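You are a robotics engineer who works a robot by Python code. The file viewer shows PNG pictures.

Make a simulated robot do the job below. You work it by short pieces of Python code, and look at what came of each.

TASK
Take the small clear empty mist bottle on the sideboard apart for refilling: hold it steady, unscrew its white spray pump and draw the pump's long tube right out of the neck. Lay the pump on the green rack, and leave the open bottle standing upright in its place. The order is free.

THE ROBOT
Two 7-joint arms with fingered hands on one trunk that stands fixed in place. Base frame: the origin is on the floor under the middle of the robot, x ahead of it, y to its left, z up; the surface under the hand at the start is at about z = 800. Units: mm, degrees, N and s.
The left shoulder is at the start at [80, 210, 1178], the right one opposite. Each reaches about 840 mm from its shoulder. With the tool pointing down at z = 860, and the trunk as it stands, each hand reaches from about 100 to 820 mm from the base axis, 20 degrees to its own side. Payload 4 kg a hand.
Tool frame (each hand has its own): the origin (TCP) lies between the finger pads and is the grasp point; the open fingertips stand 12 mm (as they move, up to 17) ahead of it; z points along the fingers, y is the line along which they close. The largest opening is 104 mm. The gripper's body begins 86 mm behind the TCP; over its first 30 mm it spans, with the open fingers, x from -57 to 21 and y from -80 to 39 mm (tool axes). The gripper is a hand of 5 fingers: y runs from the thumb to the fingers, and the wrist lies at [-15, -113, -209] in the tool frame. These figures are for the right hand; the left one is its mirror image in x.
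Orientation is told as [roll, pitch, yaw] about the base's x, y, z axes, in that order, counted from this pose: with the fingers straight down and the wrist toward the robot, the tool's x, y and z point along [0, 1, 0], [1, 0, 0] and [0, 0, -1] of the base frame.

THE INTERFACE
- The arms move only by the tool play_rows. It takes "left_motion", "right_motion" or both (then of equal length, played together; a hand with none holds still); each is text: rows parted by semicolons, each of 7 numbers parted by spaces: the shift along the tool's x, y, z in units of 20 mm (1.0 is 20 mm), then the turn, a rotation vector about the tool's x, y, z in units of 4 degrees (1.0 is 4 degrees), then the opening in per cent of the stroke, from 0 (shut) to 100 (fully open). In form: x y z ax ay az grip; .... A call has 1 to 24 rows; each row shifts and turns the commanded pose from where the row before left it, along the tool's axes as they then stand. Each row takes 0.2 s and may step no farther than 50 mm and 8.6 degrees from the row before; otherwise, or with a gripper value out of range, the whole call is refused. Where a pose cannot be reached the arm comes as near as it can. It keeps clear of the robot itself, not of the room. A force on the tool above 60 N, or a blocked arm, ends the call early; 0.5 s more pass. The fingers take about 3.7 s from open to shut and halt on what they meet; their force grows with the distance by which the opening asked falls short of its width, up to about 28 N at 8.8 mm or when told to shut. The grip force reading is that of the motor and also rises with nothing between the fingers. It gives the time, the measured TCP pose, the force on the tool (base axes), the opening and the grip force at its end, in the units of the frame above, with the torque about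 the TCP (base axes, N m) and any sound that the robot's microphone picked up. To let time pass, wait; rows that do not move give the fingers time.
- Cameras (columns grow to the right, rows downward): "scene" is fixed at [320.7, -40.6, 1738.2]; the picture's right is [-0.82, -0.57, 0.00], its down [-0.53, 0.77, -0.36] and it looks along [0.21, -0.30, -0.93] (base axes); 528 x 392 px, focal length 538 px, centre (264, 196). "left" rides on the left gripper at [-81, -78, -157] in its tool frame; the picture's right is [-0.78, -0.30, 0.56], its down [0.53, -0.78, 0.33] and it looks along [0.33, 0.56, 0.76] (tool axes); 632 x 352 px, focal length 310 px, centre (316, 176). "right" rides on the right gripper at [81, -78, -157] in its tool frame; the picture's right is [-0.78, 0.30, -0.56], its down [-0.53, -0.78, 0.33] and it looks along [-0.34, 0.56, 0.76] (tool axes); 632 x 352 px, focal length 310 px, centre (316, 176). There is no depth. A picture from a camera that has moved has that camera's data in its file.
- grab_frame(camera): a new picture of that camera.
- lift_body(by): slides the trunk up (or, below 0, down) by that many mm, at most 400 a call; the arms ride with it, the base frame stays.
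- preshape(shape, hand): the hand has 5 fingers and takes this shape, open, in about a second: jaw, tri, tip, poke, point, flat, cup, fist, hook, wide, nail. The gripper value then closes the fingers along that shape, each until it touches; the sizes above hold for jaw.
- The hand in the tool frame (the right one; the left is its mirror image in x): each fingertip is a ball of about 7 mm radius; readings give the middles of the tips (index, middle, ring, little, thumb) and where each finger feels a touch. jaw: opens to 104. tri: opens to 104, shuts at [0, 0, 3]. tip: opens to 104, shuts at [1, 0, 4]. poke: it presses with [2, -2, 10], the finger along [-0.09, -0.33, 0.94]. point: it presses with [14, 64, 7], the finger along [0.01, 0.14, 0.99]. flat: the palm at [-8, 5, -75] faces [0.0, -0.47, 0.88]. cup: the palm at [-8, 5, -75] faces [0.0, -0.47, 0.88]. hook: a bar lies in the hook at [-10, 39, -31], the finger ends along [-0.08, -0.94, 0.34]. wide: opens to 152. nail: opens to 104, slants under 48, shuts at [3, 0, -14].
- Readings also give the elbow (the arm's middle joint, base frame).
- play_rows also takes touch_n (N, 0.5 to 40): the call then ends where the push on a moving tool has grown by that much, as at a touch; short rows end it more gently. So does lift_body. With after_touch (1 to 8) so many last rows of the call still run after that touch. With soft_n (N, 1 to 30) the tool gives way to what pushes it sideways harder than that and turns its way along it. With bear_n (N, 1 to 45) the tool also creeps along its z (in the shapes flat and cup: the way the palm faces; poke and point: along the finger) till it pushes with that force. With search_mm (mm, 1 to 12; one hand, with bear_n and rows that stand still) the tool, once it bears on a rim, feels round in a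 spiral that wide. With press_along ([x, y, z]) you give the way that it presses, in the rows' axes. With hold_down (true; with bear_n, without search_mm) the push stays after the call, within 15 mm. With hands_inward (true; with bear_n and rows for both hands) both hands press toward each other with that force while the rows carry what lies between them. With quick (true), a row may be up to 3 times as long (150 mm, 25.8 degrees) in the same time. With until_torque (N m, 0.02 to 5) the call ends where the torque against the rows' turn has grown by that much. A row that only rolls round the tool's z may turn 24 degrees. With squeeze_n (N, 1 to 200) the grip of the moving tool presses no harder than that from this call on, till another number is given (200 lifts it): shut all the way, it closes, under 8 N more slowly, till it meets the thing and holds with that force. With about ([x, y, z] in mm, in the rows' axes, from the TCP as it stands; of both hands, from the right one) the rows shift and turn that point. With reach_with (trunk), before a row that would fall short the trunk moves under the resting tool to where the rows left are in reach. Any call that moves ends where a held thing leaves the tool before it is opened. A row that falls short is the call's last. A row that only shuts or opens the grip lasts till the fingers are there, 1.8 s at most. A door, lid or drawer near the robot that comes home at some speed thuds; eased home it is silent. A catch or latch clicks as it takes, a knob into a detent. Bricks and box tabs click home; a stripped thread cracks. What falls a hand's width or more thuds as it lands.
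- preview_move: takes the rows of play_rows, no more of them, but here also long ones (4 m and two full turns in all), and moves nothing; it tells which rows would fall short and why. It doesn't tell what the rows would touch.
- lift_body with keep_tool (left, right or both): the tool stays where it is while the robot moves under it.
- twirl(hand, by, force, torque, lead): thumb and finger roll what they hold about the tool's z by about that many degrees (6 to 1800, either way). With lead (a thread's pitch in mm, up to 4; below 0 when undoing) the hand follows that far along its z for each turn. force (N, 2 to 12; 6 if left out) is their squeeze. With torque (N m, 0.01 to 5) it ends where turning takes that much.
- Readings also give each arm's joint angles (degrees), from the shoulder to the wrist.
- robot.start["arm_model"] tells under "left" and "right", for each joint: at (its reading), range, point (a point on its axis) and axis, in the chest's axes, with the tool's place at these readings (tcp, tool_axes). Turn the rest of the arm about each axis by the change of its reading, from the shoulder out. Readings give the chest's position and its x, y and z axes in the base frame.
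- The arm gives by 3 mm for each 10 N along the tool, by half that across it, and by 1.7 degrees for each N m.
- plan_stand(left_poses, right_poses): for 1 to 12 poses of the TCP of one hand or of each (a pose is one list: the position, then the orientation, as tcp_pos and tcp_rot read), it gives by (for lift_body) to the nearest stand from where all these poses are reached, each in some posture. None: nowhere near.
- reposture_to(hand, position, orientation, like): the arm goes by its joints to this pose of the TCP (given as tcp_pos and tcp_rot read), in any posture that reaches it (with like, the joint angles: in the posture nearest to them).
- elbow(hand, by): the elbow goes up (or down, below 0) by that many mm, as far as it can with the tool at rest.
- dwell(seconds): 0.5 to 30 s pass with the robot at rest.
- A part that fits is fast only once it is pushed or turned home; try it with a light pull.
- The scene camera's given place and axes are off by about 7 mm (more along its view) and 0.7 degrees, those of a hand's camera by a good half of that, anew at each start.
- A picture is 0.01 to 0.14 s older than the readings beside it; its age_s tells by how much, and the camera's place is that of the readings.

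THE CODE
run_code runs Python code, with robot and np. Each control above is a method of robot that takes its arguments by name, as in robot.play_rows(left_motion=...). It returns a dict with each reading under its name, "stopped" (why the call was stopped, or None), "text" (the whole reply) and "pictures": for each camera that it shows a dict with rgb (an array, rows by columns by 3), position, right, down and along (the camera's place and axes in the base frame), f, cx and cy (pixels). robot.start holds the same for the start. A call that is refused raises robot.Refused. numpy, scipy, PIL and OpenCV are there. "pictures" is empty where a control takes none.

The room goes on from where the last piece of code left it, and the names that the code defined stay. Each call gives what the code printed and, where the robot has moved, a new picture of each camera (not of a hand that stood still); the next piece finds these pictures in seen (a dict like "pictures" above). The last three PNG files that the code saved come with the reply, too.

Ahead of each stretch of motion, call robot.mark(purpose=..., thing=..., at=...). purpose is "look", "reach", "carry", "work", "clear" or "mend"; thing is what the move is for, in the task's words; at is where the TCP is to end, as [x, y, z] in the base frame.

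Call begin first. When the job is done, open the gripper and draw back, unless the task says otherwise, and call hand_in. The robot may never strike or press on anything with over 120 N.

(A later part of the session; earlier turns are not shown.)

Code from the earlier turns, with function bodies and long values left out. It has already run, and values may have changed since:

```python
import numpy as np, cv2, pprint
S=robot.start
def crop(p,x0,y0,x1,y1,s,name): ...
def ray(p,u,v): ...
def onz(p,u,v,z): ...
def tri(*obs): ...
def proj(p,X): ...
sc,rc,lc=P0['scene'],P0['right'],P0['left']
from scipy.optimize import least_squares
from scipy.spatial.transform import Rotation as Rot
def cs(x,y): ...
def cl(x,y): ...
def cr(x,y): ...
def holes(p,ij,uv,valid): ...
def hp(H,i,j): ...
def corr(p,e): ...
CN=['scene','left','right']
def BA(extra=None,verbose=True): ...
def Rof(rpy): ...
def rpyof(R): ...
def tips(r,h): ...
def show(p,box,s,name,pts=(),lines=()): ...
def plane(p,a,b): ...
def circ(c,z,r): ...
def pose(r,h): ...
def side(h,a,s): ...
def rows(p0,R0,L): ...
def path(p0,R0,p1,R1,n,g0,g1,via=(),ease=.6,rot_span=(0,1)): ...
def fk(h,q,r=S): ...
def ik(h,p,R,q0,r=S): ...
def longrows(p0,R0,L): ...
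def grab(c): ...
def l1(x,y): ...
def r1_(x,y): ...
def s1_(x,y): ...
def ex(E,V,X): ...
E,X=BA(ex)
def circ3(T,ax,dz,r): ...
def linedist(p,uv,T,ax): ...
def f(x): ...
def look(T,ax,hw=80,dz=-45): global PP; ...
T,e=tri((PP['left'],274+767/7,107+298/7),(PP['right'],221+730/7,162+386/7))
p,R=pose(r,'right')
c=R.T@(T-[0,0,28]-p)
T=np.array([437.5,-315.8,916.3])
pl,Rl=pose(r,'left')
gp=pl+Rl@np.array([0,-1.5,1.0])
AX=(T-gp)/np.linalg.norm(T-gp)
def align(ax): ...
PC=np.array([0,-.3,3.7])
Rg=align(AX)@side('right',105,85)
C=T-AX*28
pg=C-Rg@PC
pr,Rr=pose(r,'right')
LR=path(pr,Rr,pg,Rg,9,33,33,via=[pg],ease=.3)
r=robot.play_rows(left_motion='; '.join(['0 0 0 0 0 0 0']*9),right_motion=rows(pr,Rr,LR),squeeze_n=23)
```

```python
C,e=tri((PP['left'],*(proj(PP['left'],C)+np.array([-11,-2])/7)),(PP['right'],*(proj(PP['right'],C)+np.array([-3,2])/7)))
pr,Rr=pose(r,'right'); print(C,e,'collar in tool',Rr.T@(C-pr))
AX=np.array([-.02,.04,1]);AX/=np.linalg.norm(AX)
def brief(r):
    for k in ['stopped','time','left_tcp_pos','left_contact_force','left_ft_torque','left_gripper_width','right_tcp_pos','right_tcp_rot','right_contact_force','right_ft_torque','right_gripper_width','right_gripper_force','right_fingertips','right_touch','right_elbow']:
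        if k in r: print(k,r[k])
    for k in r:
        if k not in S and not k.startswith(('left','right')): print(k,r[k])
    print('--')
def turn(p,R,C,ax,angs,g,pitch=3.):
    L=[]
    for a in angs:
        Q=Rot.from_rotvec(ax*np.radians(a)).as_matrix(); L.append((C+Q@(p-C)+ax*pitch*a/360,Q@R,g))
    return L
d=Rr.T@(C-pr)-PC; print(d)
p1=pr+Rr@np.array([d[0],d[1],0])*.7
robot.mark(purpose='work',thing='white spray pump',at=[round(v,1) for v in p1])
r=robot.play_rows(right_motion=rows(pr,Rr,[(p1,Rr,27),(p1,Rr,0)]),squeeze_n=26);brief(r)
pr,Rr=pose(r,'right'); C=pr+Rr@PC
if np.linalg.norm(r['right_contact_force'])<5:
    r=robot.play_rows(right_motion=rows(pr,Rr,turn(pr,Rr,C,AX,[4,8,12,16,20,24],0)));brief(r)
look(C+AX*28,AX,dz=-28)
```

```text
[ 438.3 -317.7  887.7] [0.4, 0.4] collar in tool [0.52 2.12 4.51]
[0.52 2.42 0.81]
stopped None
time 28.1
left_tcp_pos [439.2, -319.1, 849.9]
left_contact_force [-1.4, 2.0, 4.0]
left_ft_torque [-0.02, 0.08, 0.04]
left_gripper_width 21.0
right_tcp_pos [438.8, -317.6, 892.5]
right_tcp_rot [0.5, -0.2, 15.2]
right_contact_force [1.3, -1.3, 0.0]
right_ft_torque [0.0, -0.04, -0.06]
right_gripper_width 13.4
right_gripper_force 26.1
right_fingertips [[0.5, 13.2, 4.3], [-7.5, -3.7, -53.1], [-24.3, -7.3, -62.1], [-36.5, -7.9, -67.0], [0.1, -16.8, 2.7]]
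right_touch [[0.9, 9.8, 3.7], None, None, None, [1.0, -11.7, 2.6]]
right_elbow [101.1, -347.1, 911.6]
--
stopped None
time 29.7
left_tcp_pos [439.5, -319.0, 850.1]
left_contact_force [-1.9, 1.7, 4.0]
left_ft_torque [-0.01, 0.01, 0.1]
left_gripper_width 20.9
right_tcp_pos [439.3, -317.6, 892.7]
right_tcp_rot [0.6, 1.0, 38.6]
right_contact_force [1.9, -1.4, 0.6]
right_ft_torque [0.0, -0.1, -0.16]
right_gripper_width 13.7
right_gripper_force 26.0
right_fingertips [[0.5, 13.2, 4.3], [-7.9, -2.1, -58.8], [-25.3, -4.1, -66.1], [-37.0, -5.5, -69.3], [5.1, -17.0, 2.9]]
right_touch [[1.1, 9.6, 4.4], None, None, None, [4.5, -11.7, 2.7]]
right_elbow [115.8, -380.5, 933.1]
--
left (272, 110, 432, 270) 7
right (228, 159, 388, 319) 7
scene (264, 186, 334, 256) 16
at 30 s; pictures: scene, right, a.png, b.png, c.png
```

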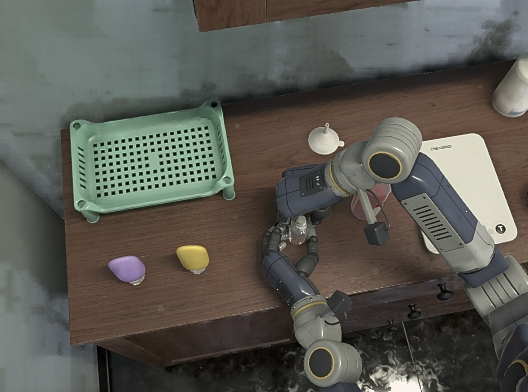

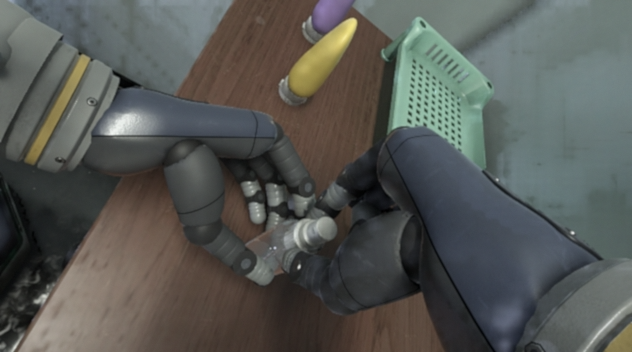

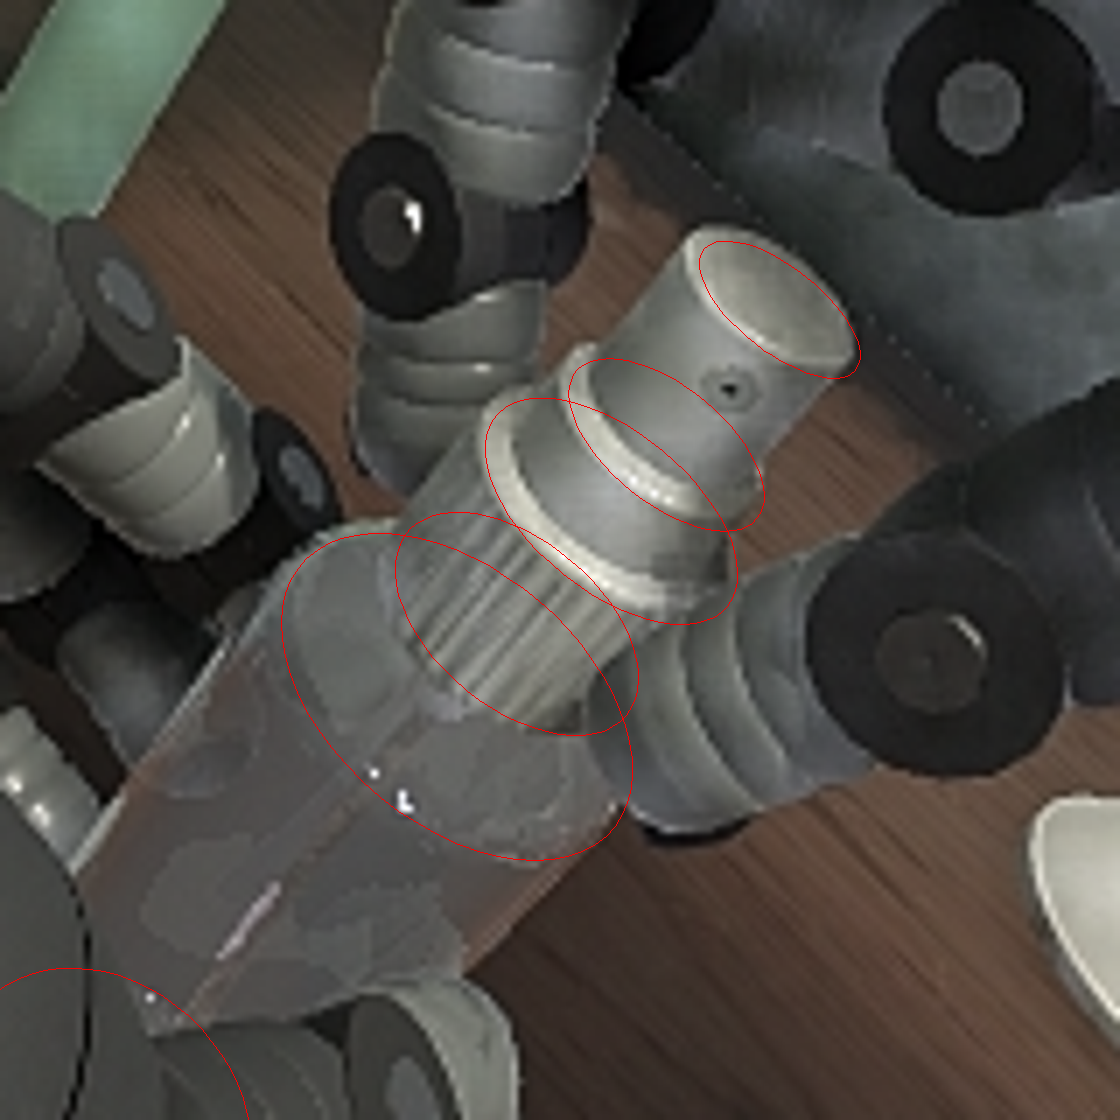

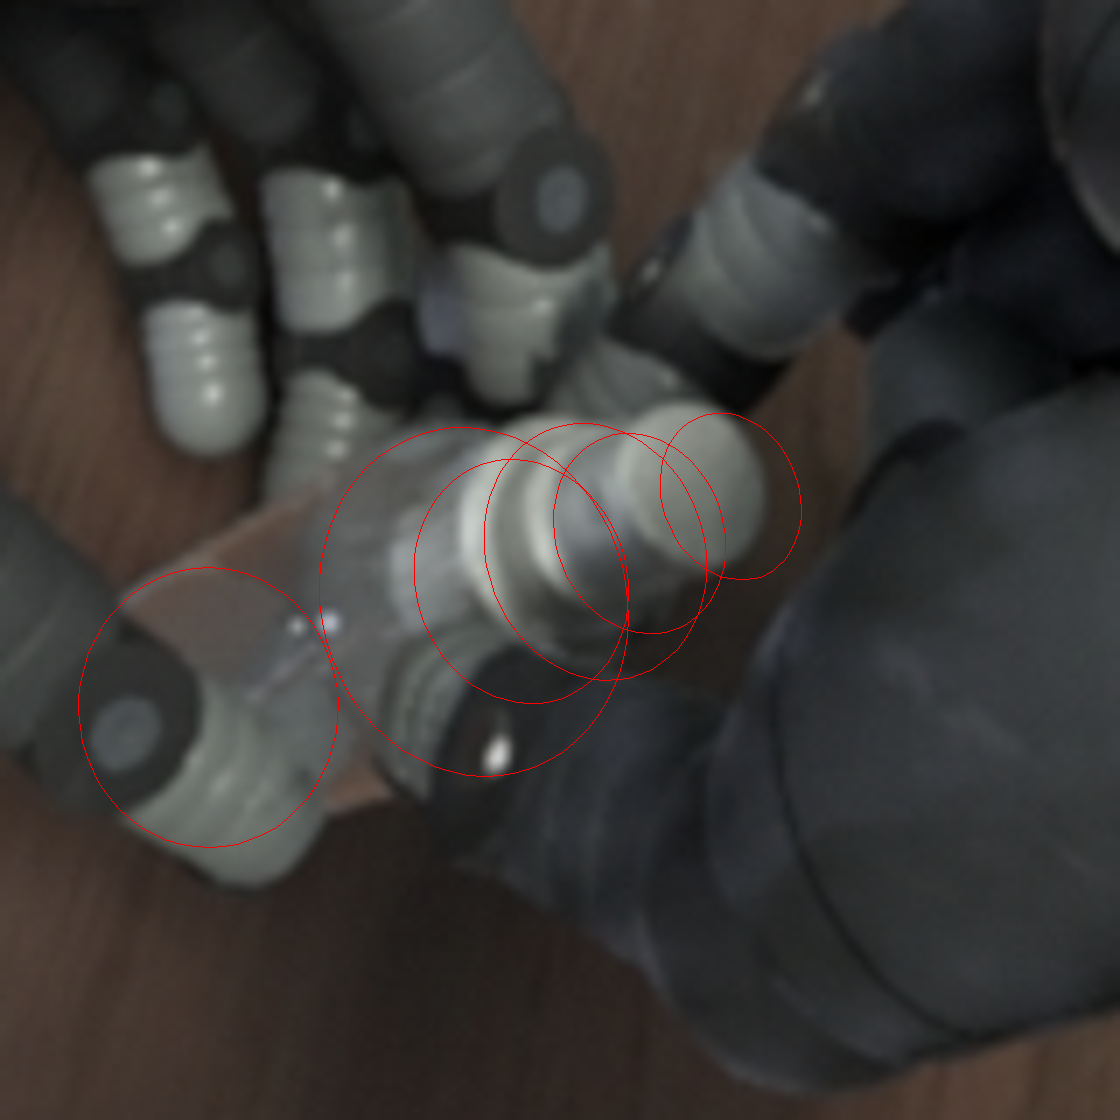

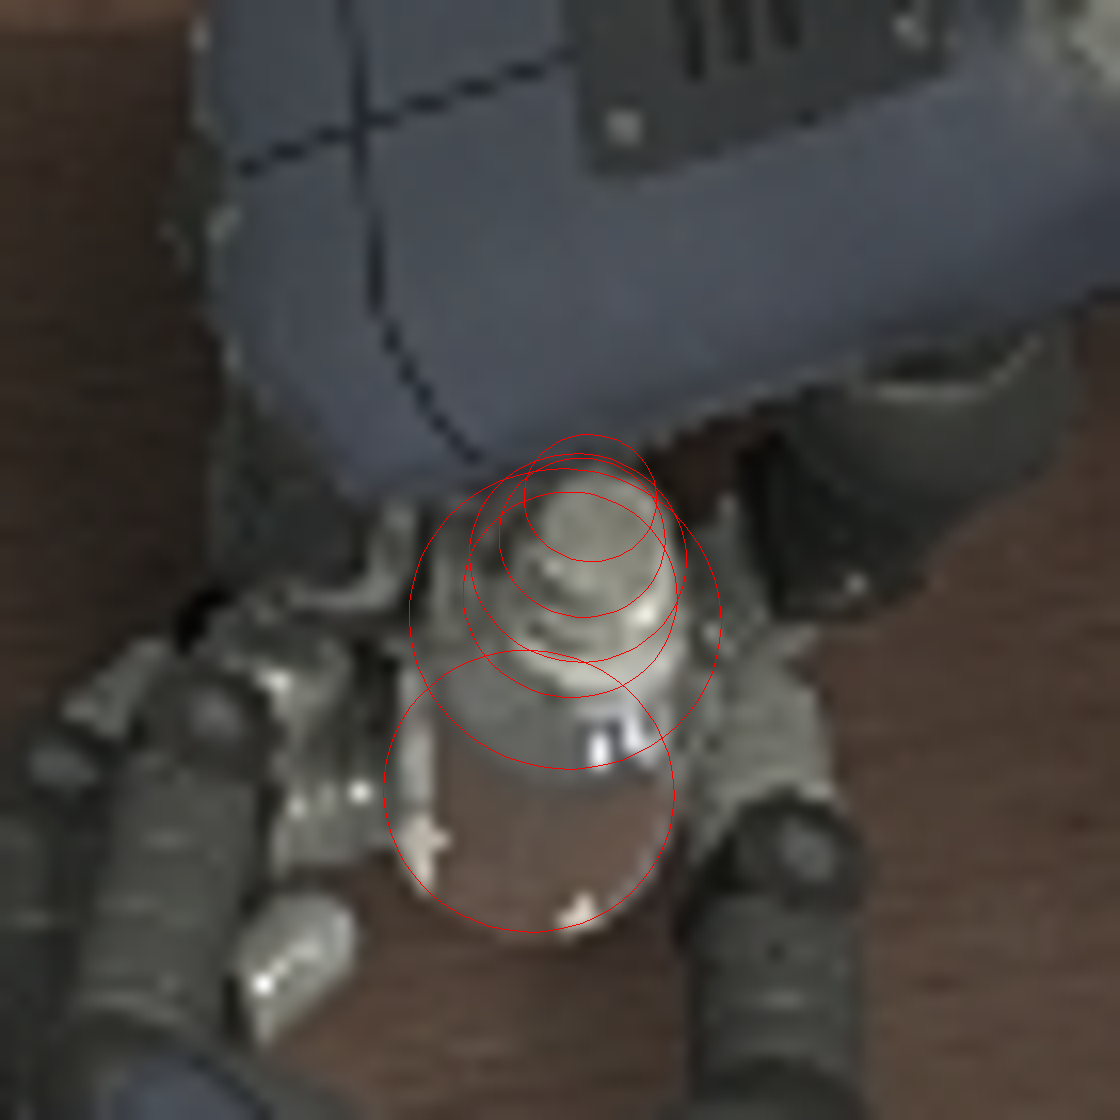

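```python
pr,Rr=pose(r,'right'); C=pr+Rr@np.array([2.2,-1,3.6])
r=robot.play_rows(right_motion=rows(pr,Rr,turn(pr,Rr,C,AX,[4,8,12,16,20],0)));brief(r);print(r['left_fingertips'],r['left_touch'])
def look2():
    global PP
    PP={c:corr(grab(c),E[c]) for c in CN}
    crop(PP['left'],272,110,432,270,6,'a.png');crop(PP['right'],228,159,388,319,6,'b.png')
look2()
```

```text
stopped None
time 31.2
left_tcp_pos [439.4, -318.7, 849.7]
left_contact_force [1.9, -3.0, 3.1]
left_ft_torque [0.03, 0.13, 0.0]
left_gripper_width 20.5
right_tcp_pos [439.3, -316.5, 892.3]
right_tcp_rot [1.2, 1.9, 58.8]
right_contact_force [-1.6, 3.6, 0.4]
right_ft_torque [0.09, -0.04, -0.04]
right_gripper_width 12.4
right_gripper_force 19.6
right_fingertips [[0.5, 13.2, 4.3], [-7.9, -2.1, -58.8], [-25.3, -4.1, -66.1], [-37.0, -5.5, -69.3], [-9.0, -15.2, 1.6]]
right_touch [[1.5, 9.7, 3.7], None, None, None, [-6.3, -10.6, 2.0]]
right_elbow [139.5, -400.8, 953.9]
--
[[-7.6, 18.5, 5.3], [9.8, 20.3, 4.9], [28.1, 16.4, -0.1], [42.6, 16.5, -12.4], [-1.3, -21.4, 2.8]] [[-7.2, 14.7, 2.5], [10.5, 14.8, 4.9], [25.7, 12.4, 2.8], None, [-0.9, -17.2, 2.4]]
at 31 s; pictures: scene, right, a.png, b.png
```

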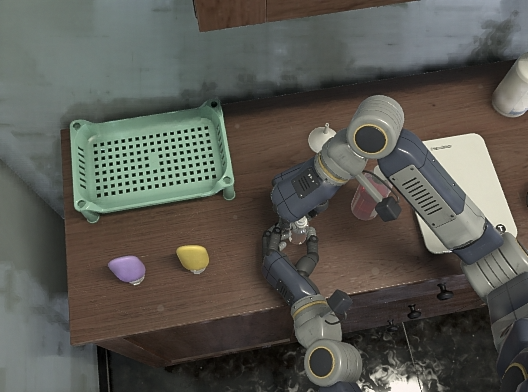

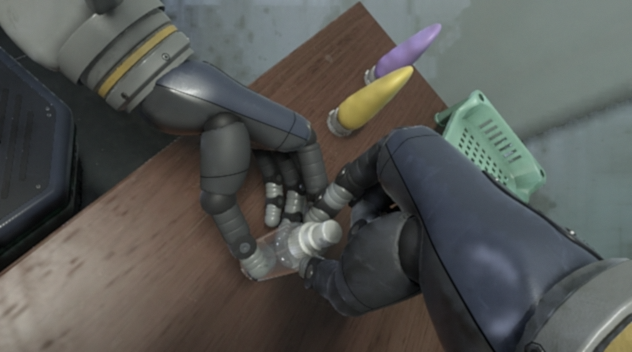

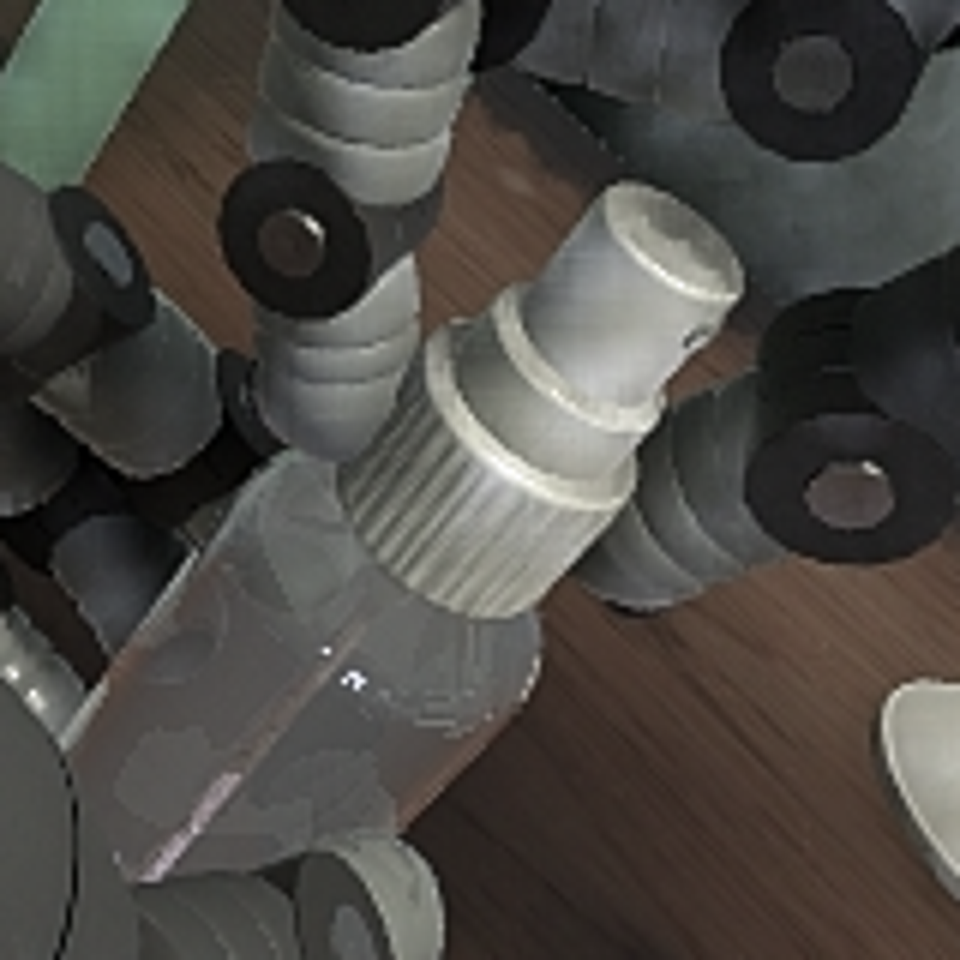

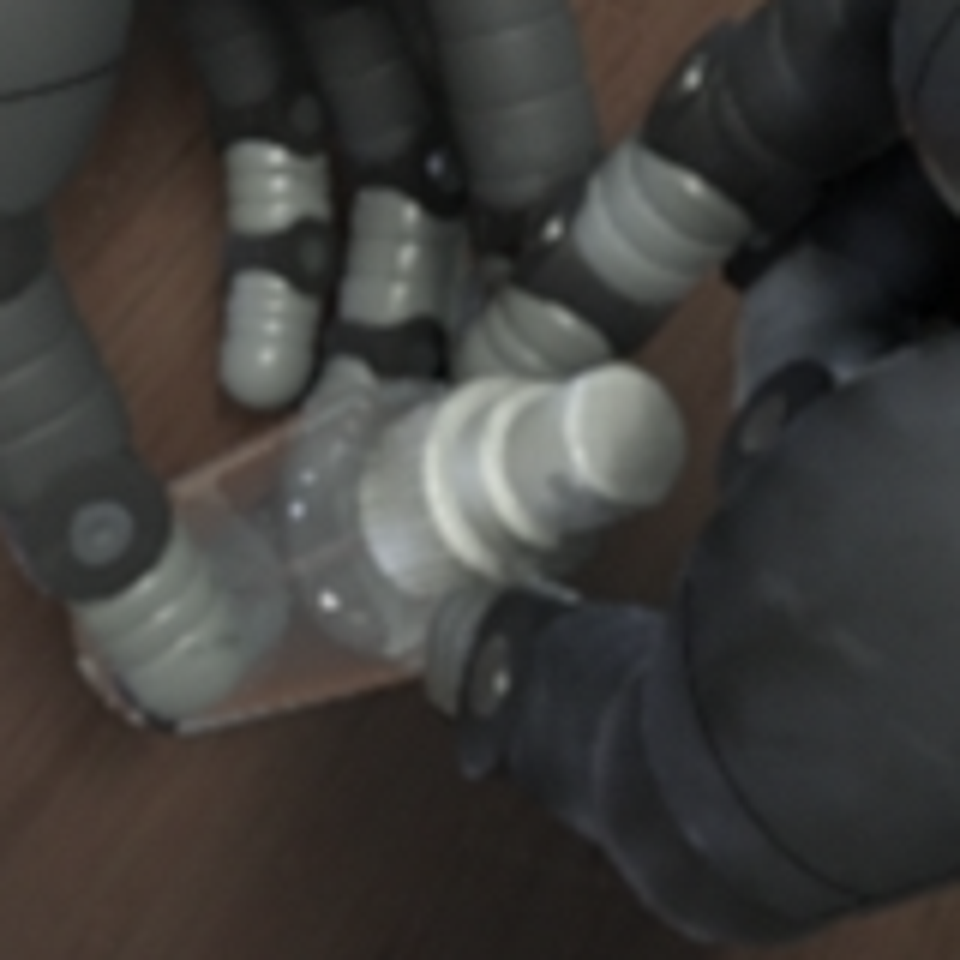

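```python
T,e=tri((PP['left'],272+673/6,110+242/6),(PP['right'],228+625/6,159+436/6));print(T,e)
C1,e=tri((PP['left'],272+531/6,110+413/6),(PP['right'],228+520/6,159+480/6));print(C1,e,(T-C1)/np.linalg.norm(T-C1))
pr,Rr=pose(r,'right')
C=C1-AX*6.8; print(C,Rr.T@(C-pr))
Rg=align(AX)@side('right',105,87); pg=C-Rg@np.array([0,-1,3.6])
LR=[(pr,Rr,30)]+path(pr,Rr,pg,Rg,7,30,30,ease=.4)
robot.mark(purpose='work',thing='white spray pump',at=[round(v,1) for v in pg])
r=robot.play_rows(right_motion=rows(pr,Rr,LR));brief(r);print(pg)
look(T,AX,dz=-28)
```

```text
[ 436.4 -316.6  918. ] [0.5, 0.5]
[ 437.4 -317.6  897.2] [0.8, 0.8] [-0.05  0.05  1.  ]
[ 437.54 -317.87  890.41] [ 0.76 -2.02  1.98]
stopped None
time 34.0
left_tcp_pos [438.9, -319.5, 849.3]
left_contact_force [0.7, 1.4, 4.2]
left_ft_torque [0.06, 0.04, 0.01]
left_gripper_width 20.9
right_tcp_pos [438.6, -317.7, 894.6]
right_tcp_rot [0.1, -0.8, 15.2]
right_contact_force [0.4, -1.3, 0.0]
right_ft_torque [-0.02, 0.0, 0.01]
right_gripper_width 31.0
right_gripper_force 0.0
right_fingertips [[0.3, 23.2, 4.2], [-8.9, -3.9, -46.5], [-24.5, -6.6, -55.1], [-36.4, -6.9, -62.1], [-1.3, -24.2, 2.8]]
right_elbow [95.6, -345.4, 911.8]
--
[ 438.48 -317.65  894.02]
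left (274, 107, 434, 267) 7
right (227, 160, 387, 320) 7
scene (265, 187, 335, 257) 16
at 34 s; pictures: scene, right, a.png, b.png, c.png
```

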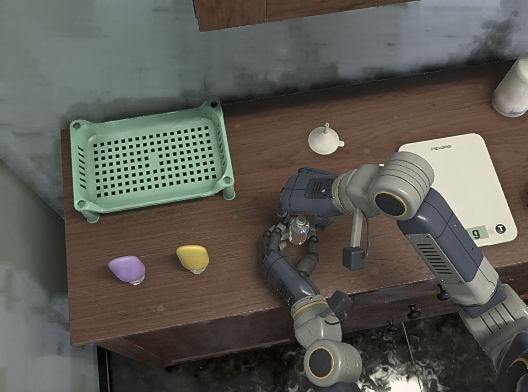

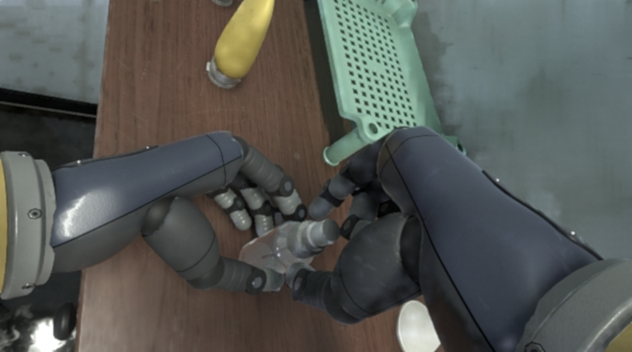

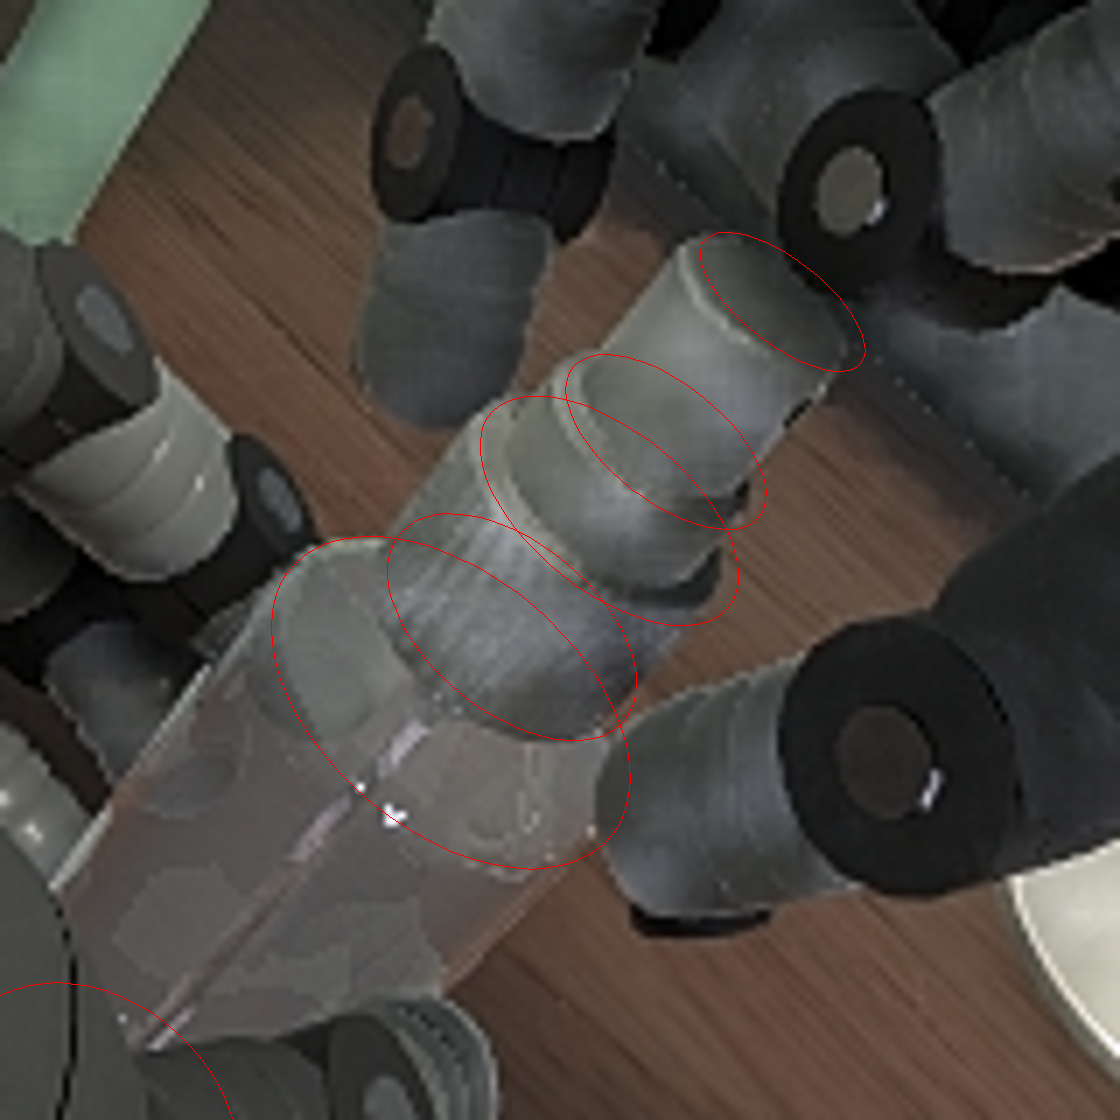

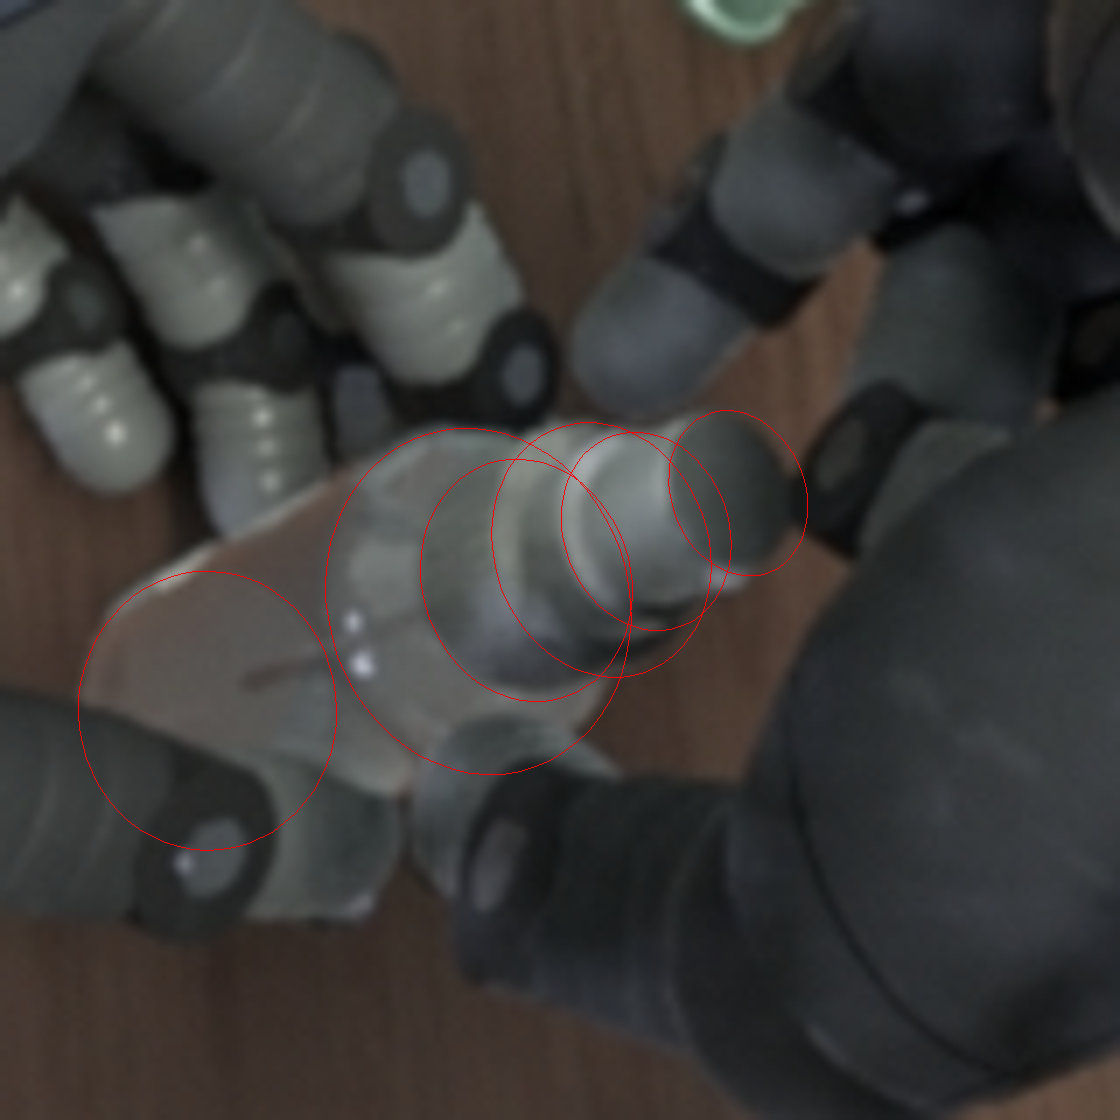

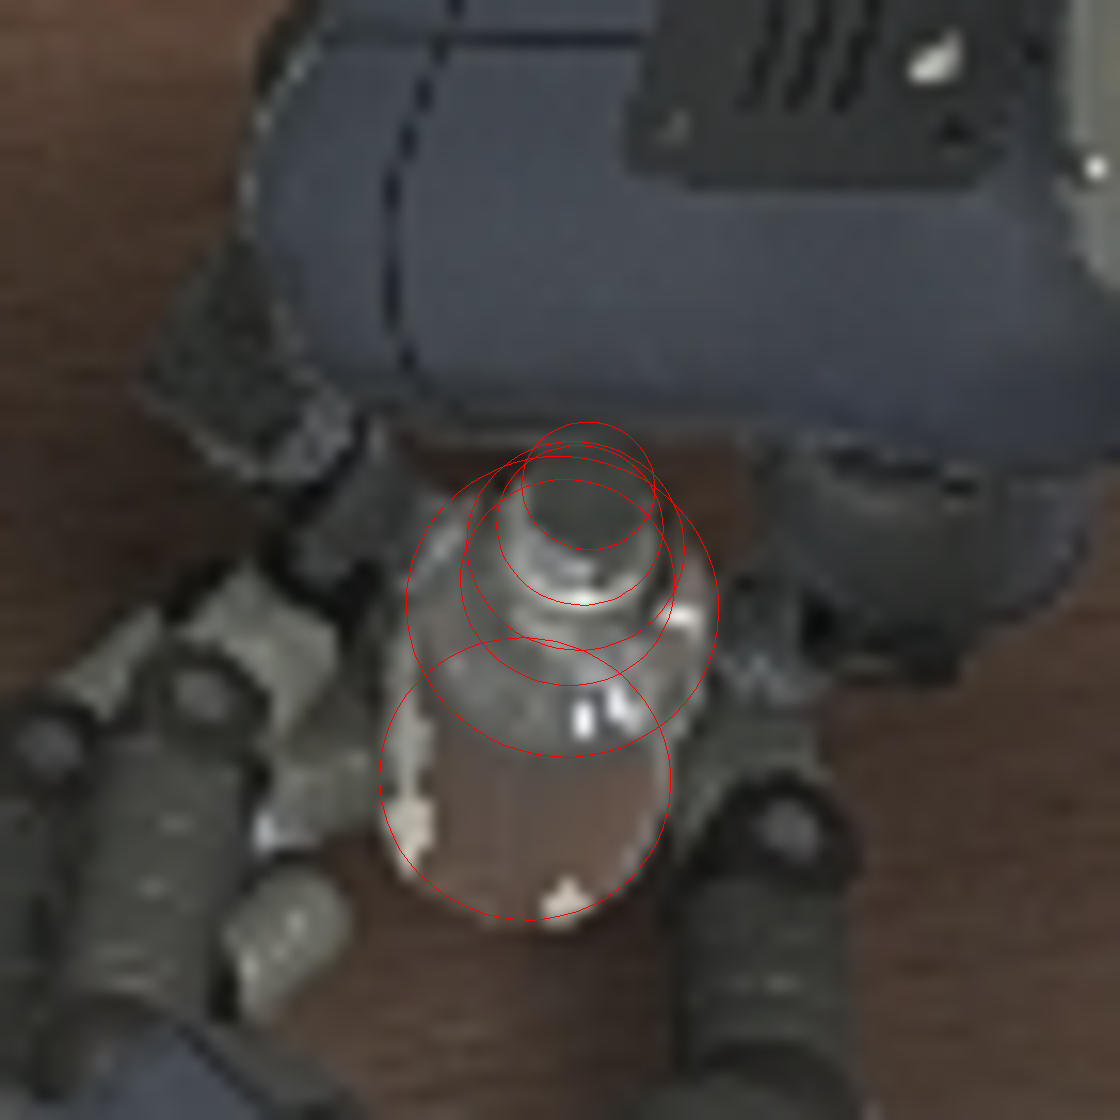

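```python
r=robot.twirl(hand='right',by=-270,force=6,lead=-2.5);print(r['text'])
look2()
```

```text
time: 56.2
left_tcp_pos: [438.4, -320.4, 851.4]
left_tcp_rot: [-68.4, -3.7, 14.7]
left_contact_force: [-1.9, 1.2, 3.1]
left_mean force: [-0.57, 0.45, 2.59]
left_ft_torque: [0.05, 0.1, -0.02]
left_gripper_width: 21.9
left_gripper_force: 23.1
left_shape: jaw
left_fingertips: [[-6.1, 18.3, 4.7], [10.7, 19.5, 3.3], [27.9, 16.0, -0.1], [42.6, 16.5, -12.4], [0.5, -21.4, 3.0]]
left_touch: [[-5.8, 13.6, 2.5], [10.4, 14.8, 4.2], [26.4, 12.2, 3.0], -, [1.5, -16.7, 1.8]]
left_joint angles: [-90.8, 32.8, 51.2, 62.2, -74.5, -14.7, 125.1]
left_elbow: [61.9, 58.8, 918.5]
right_tcp_pos: [438.6, -317.6, 896.0]
right_tcp_rot: [-0.5, -1.0, 105.3]
right_contact_force: [-0.3, 0.3, 0.7]
right_mean force: [-0.25, 0.2, -0.5]
right_ft_torque: [0.01, -0.02, -0.01]
right_gripper_width: 24.6
right_gripper_force: 0.1
right_shape: tip
right_fingertips: [[1.1, 18.9, 4.8], [-8.5, -4.0, -51.1], [-25.4, -6.9, -60.6], [-36.8, -8.3, -66.5], [0.4, -20.0, 2.6]]
right_joint angles: [58.1, 57.6, -56.1, 72.7, 87.0, -113.5, -93.4]
right_elbow: [197.8, -428.0, 1006.9]
trunk travel left (down, up): [-551.0, 289.0]
chest position: [0.9, -1.0, 1173.9]
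chest axes: [[1.0, 0.0, -0.0016], [0.0, 1.0, 0.0016], [0.0016, -0.0016, 1.0]]
fingers rolled: -270.0
strokes: 3
at 56 s; pictures: scene, right, a.png, b.png
```

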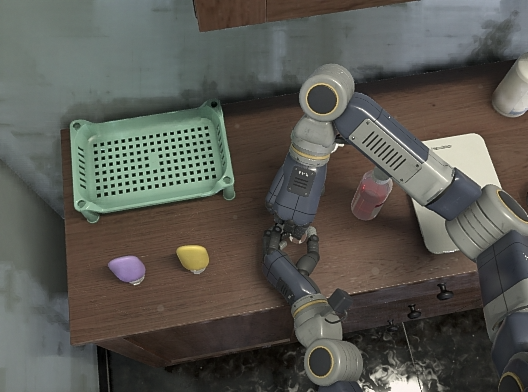

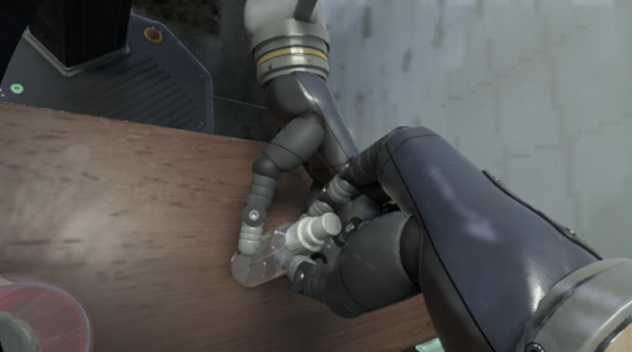

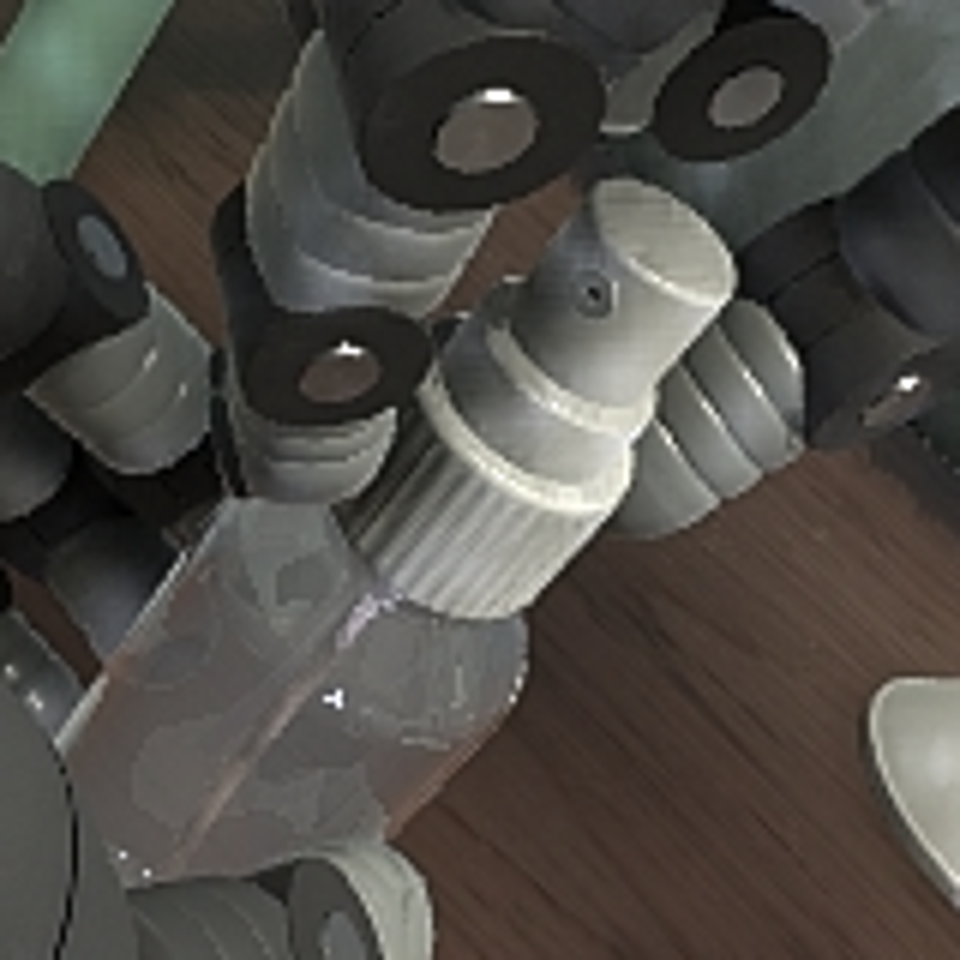

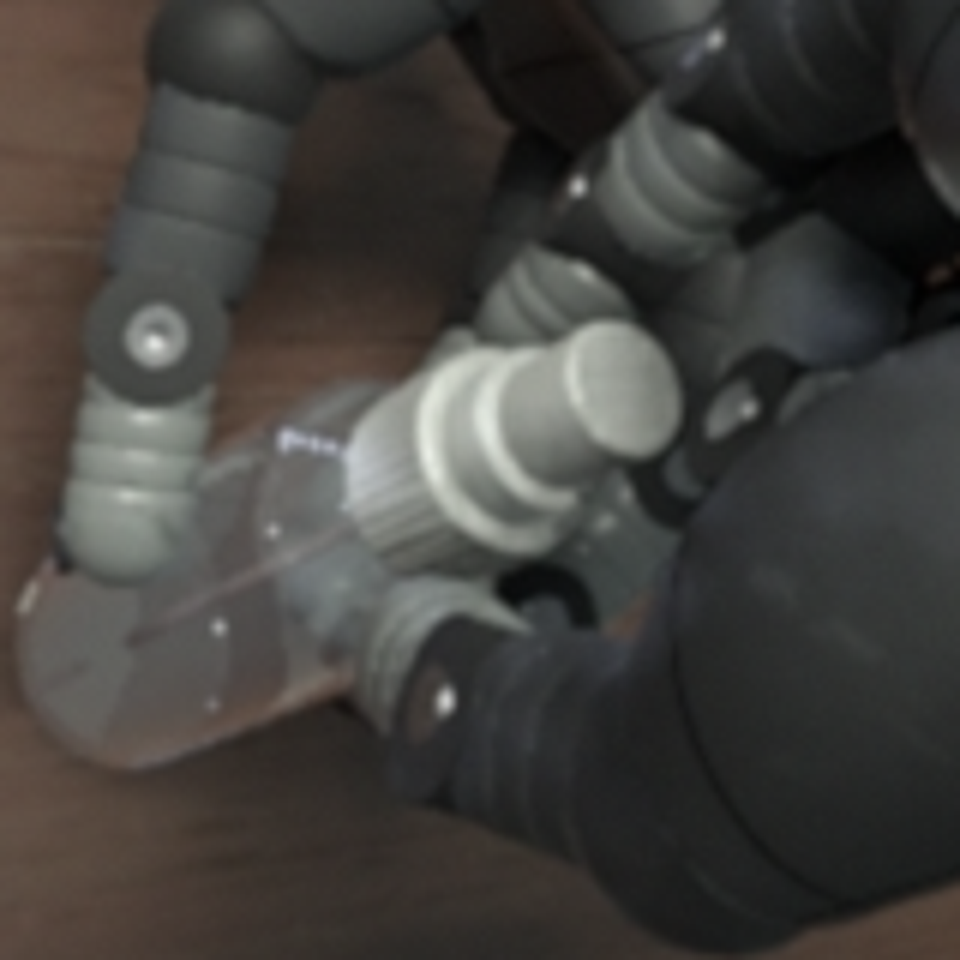

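```python
SC,RC,LC=corr(sc,E['scene']),corr(rc,E['right']),corr(lc,E['left'])
im=rc['rgb'].astype(float); d=im[...,0]-im[...,2]
pr_=[]
for v in range(3,185,6):
    u0=int(502+130*v/190); seg=d[v,u0-12:min(u0+12,632)]; th=(seg[:4].mean()+seg[-2:].mean())/2
    k=np.argmax(seg>th); pr_.append((u0-12+k,v+.5))
im=sc['rgb'].astype(float); d=im[...,0]-im[...,2]
ps_=[]
for u in range(205,385,6):
    v0=int(31.5-31.5*(u-200)/220); seg=d[max(v0-6,0):v0+7,u]; th=(seg[:2].mean()+seg[-3:].mean())/2
    k=np.argmax(seg<th); ps_.append((u+.5,max(v0-6,0)+k))
dirn=np.array([1,1,0])/2**.5
def f(x):
    dd=np.array([np.cos(x[2]),np.sin(x[2]),0]); P=np.array([x[0]/2,-x[0]/2,x[1]]);o=[]
    for cam,pts in((RC,pr_),(SC,ps_)):
        for uv in pts:
            oo,d=ray(cam,*uv);n=np.cross(d,dd);o.append((P-oo)@n/np.linalg.norm(n))
    return o
s=least_squares(f,[910,1255,np.pi/4]);print(s.x[:2],np.degrees(s.x[2]),np.std(s.fun))
print(pr_[::5],ps_[::5])
crop(rc,450,0,632,230,4,'a.png')
```

```text
[ 897.59 1275.36] 45.20876212434367 3.369417434410095
[(np.int64(492), 3.5), (np.int64(512), 33.5), (np.int64(536), 63.5), (np.int64(553), 93.5), (np.int64(596), 123.5), (np.int64(613), 153.5), (np.int64(628), 183.5)] [(205.5, np.int64(31)), (235.5, np.int64(27)), (265.5, np.int64(22)), (295.5, np.int64(18)), (325.5, np.int64(14)), (355.5, np.int64(10))]
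at 56 s; pictures: a.png
```

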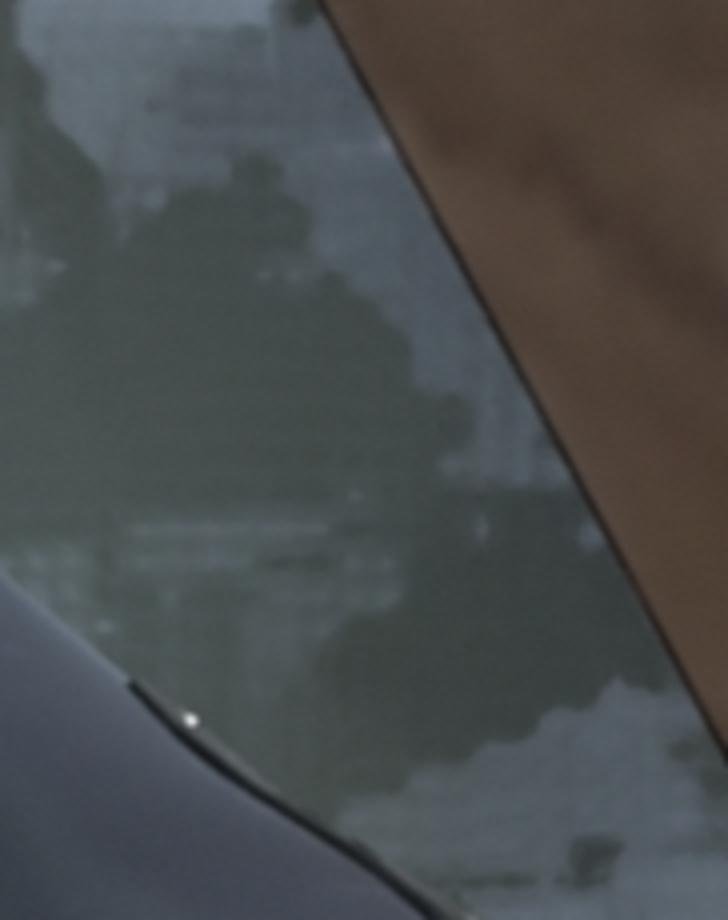

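```python
pr_=[(450+x/4,y/4) for x,y in [(318,0),(420,188),(530,392),(630,580),(724,758)]]
s=least_squares(f,[910,1255,np.pi/4]);print(s.x[:2],np.degrees(s.x[2]),np.std(s.fun))
CAB=s.x
# size of the wrist drum from the scene picture
p,R,P=fk('right',r['right_joint angles'],r); print(P[5],p)
q=PP['scene']; show(q,(240,40,440,280),4,'a.png',[np.r_[P[5],40],P[5]])
```

```text
[ 891.06 1281.41] 45.20264130587281 0.28058829258725737
[ 478.66 -423.45 1104.26] [ 435.45 -314.32  896.74]
at 56 s; pictures: a.png
```

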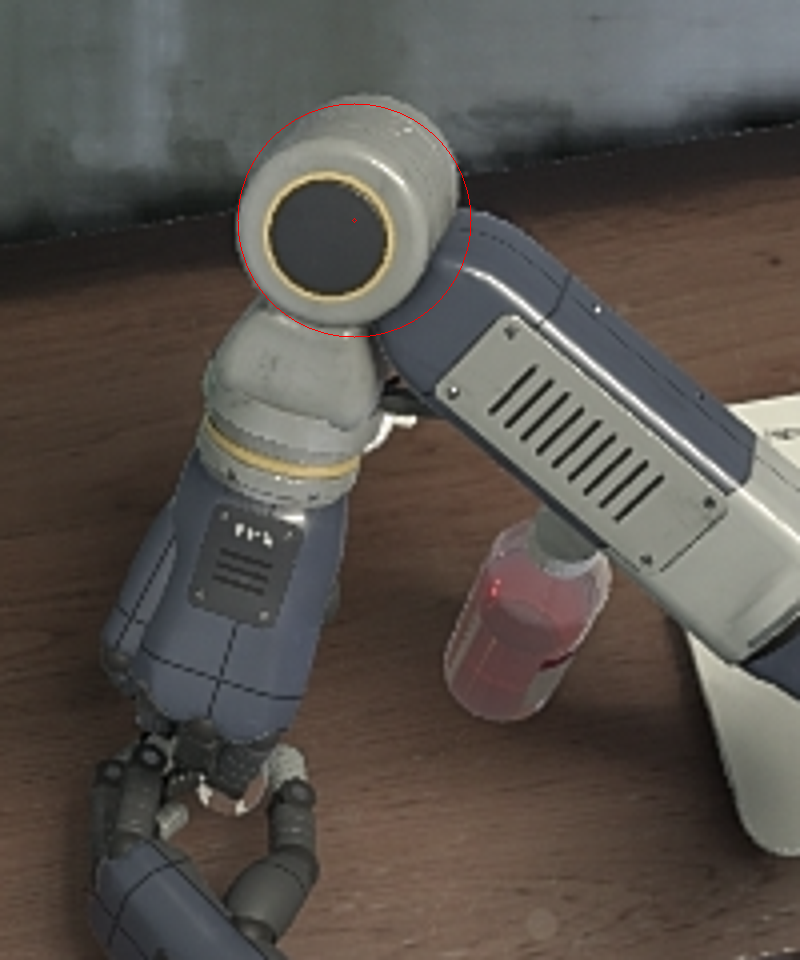

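```python
T,e=tri((PP['left'],272+665/6,110+243/6),(PP['right'],228+623/6,159+390/6));print(T,e)
C1,e=tri((PP['left'],272+524/6,110+413/6),(PP['right'],228+508/6,159+452/6));print(C1,e,(T-C1)/np.linalg.norm(T-C1))
pr,Rr=pose(r,'right')
C=C1-AX*6.5; print(C,Rr.T@(C-pr))
Rg=align(AX)@side('right',95,87.5); pg=C-Rg@np.array([0,-1,3.6])
LR=path(pr,Rr,pg,Rg,14,30,30,ease=.35)
m=rows(pr,Rr,LR); t=robot.preview_move(right_motion=m)['text'];print(t[:60])
if t.startswith('every') and np.linalg.norm(pg-pr)<5:
    r=robot.play_rows(right_motion=m);brief(r);print(pg)
    pr,Rr=pose(r,'right'); c=Rr.T@(C-pr); print(c)
    look(T,AX,dz=-28)
```

```text
[ 433.2 -313.5  920. ] [0.2, 0.2]
[ 434.5 -314.8  899.7] [0.1, 0.1] [-0.06  0.06  1.  ]
[ 434.63 -315.06  893.21] [3.18 3.45 2.83]
every row is in reach
right fingertips at the last pose, as 
stopped None
time 59.6
left_tcp_pos [438.7, -320.4, 851.3]
left_contact_force [-0.2, 0.4, 2.4]
left_ft_torque [0.01, 0.02, 0.01]
left_gripper_width 22.4
right_tcp_pos [435.5, -314.1, 898.1]
right_tcp_rot [0.1, -1.0, 5.1]
right_contact_force [0.0, -0.3, -0.5]
right_ft_torque [0.0, 0.0, -0.03]
right_gripper_width 32.4
right_gripper_force 0.1
right_fingertips [[0.2, 22.8, 4.0], [-9.4, -4.6, -47.5], [-24.9, -7.5, -54.9], [-37.5, -8.1, -62.3], [-0.1, -23.5, 3.5]]
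right_elbow [79.8, -364.3, 922.8]
--
[ 435.57 -314.98  896.82]
[-0.89 -1.04  4.87]
left (271, 110, 431, 270) 7
right (227, 161, 387, 321) 7
scene (266, 189, 336, 259) 16
at 60 s; pictures: scene, right, a.png, b.png, c.png
```

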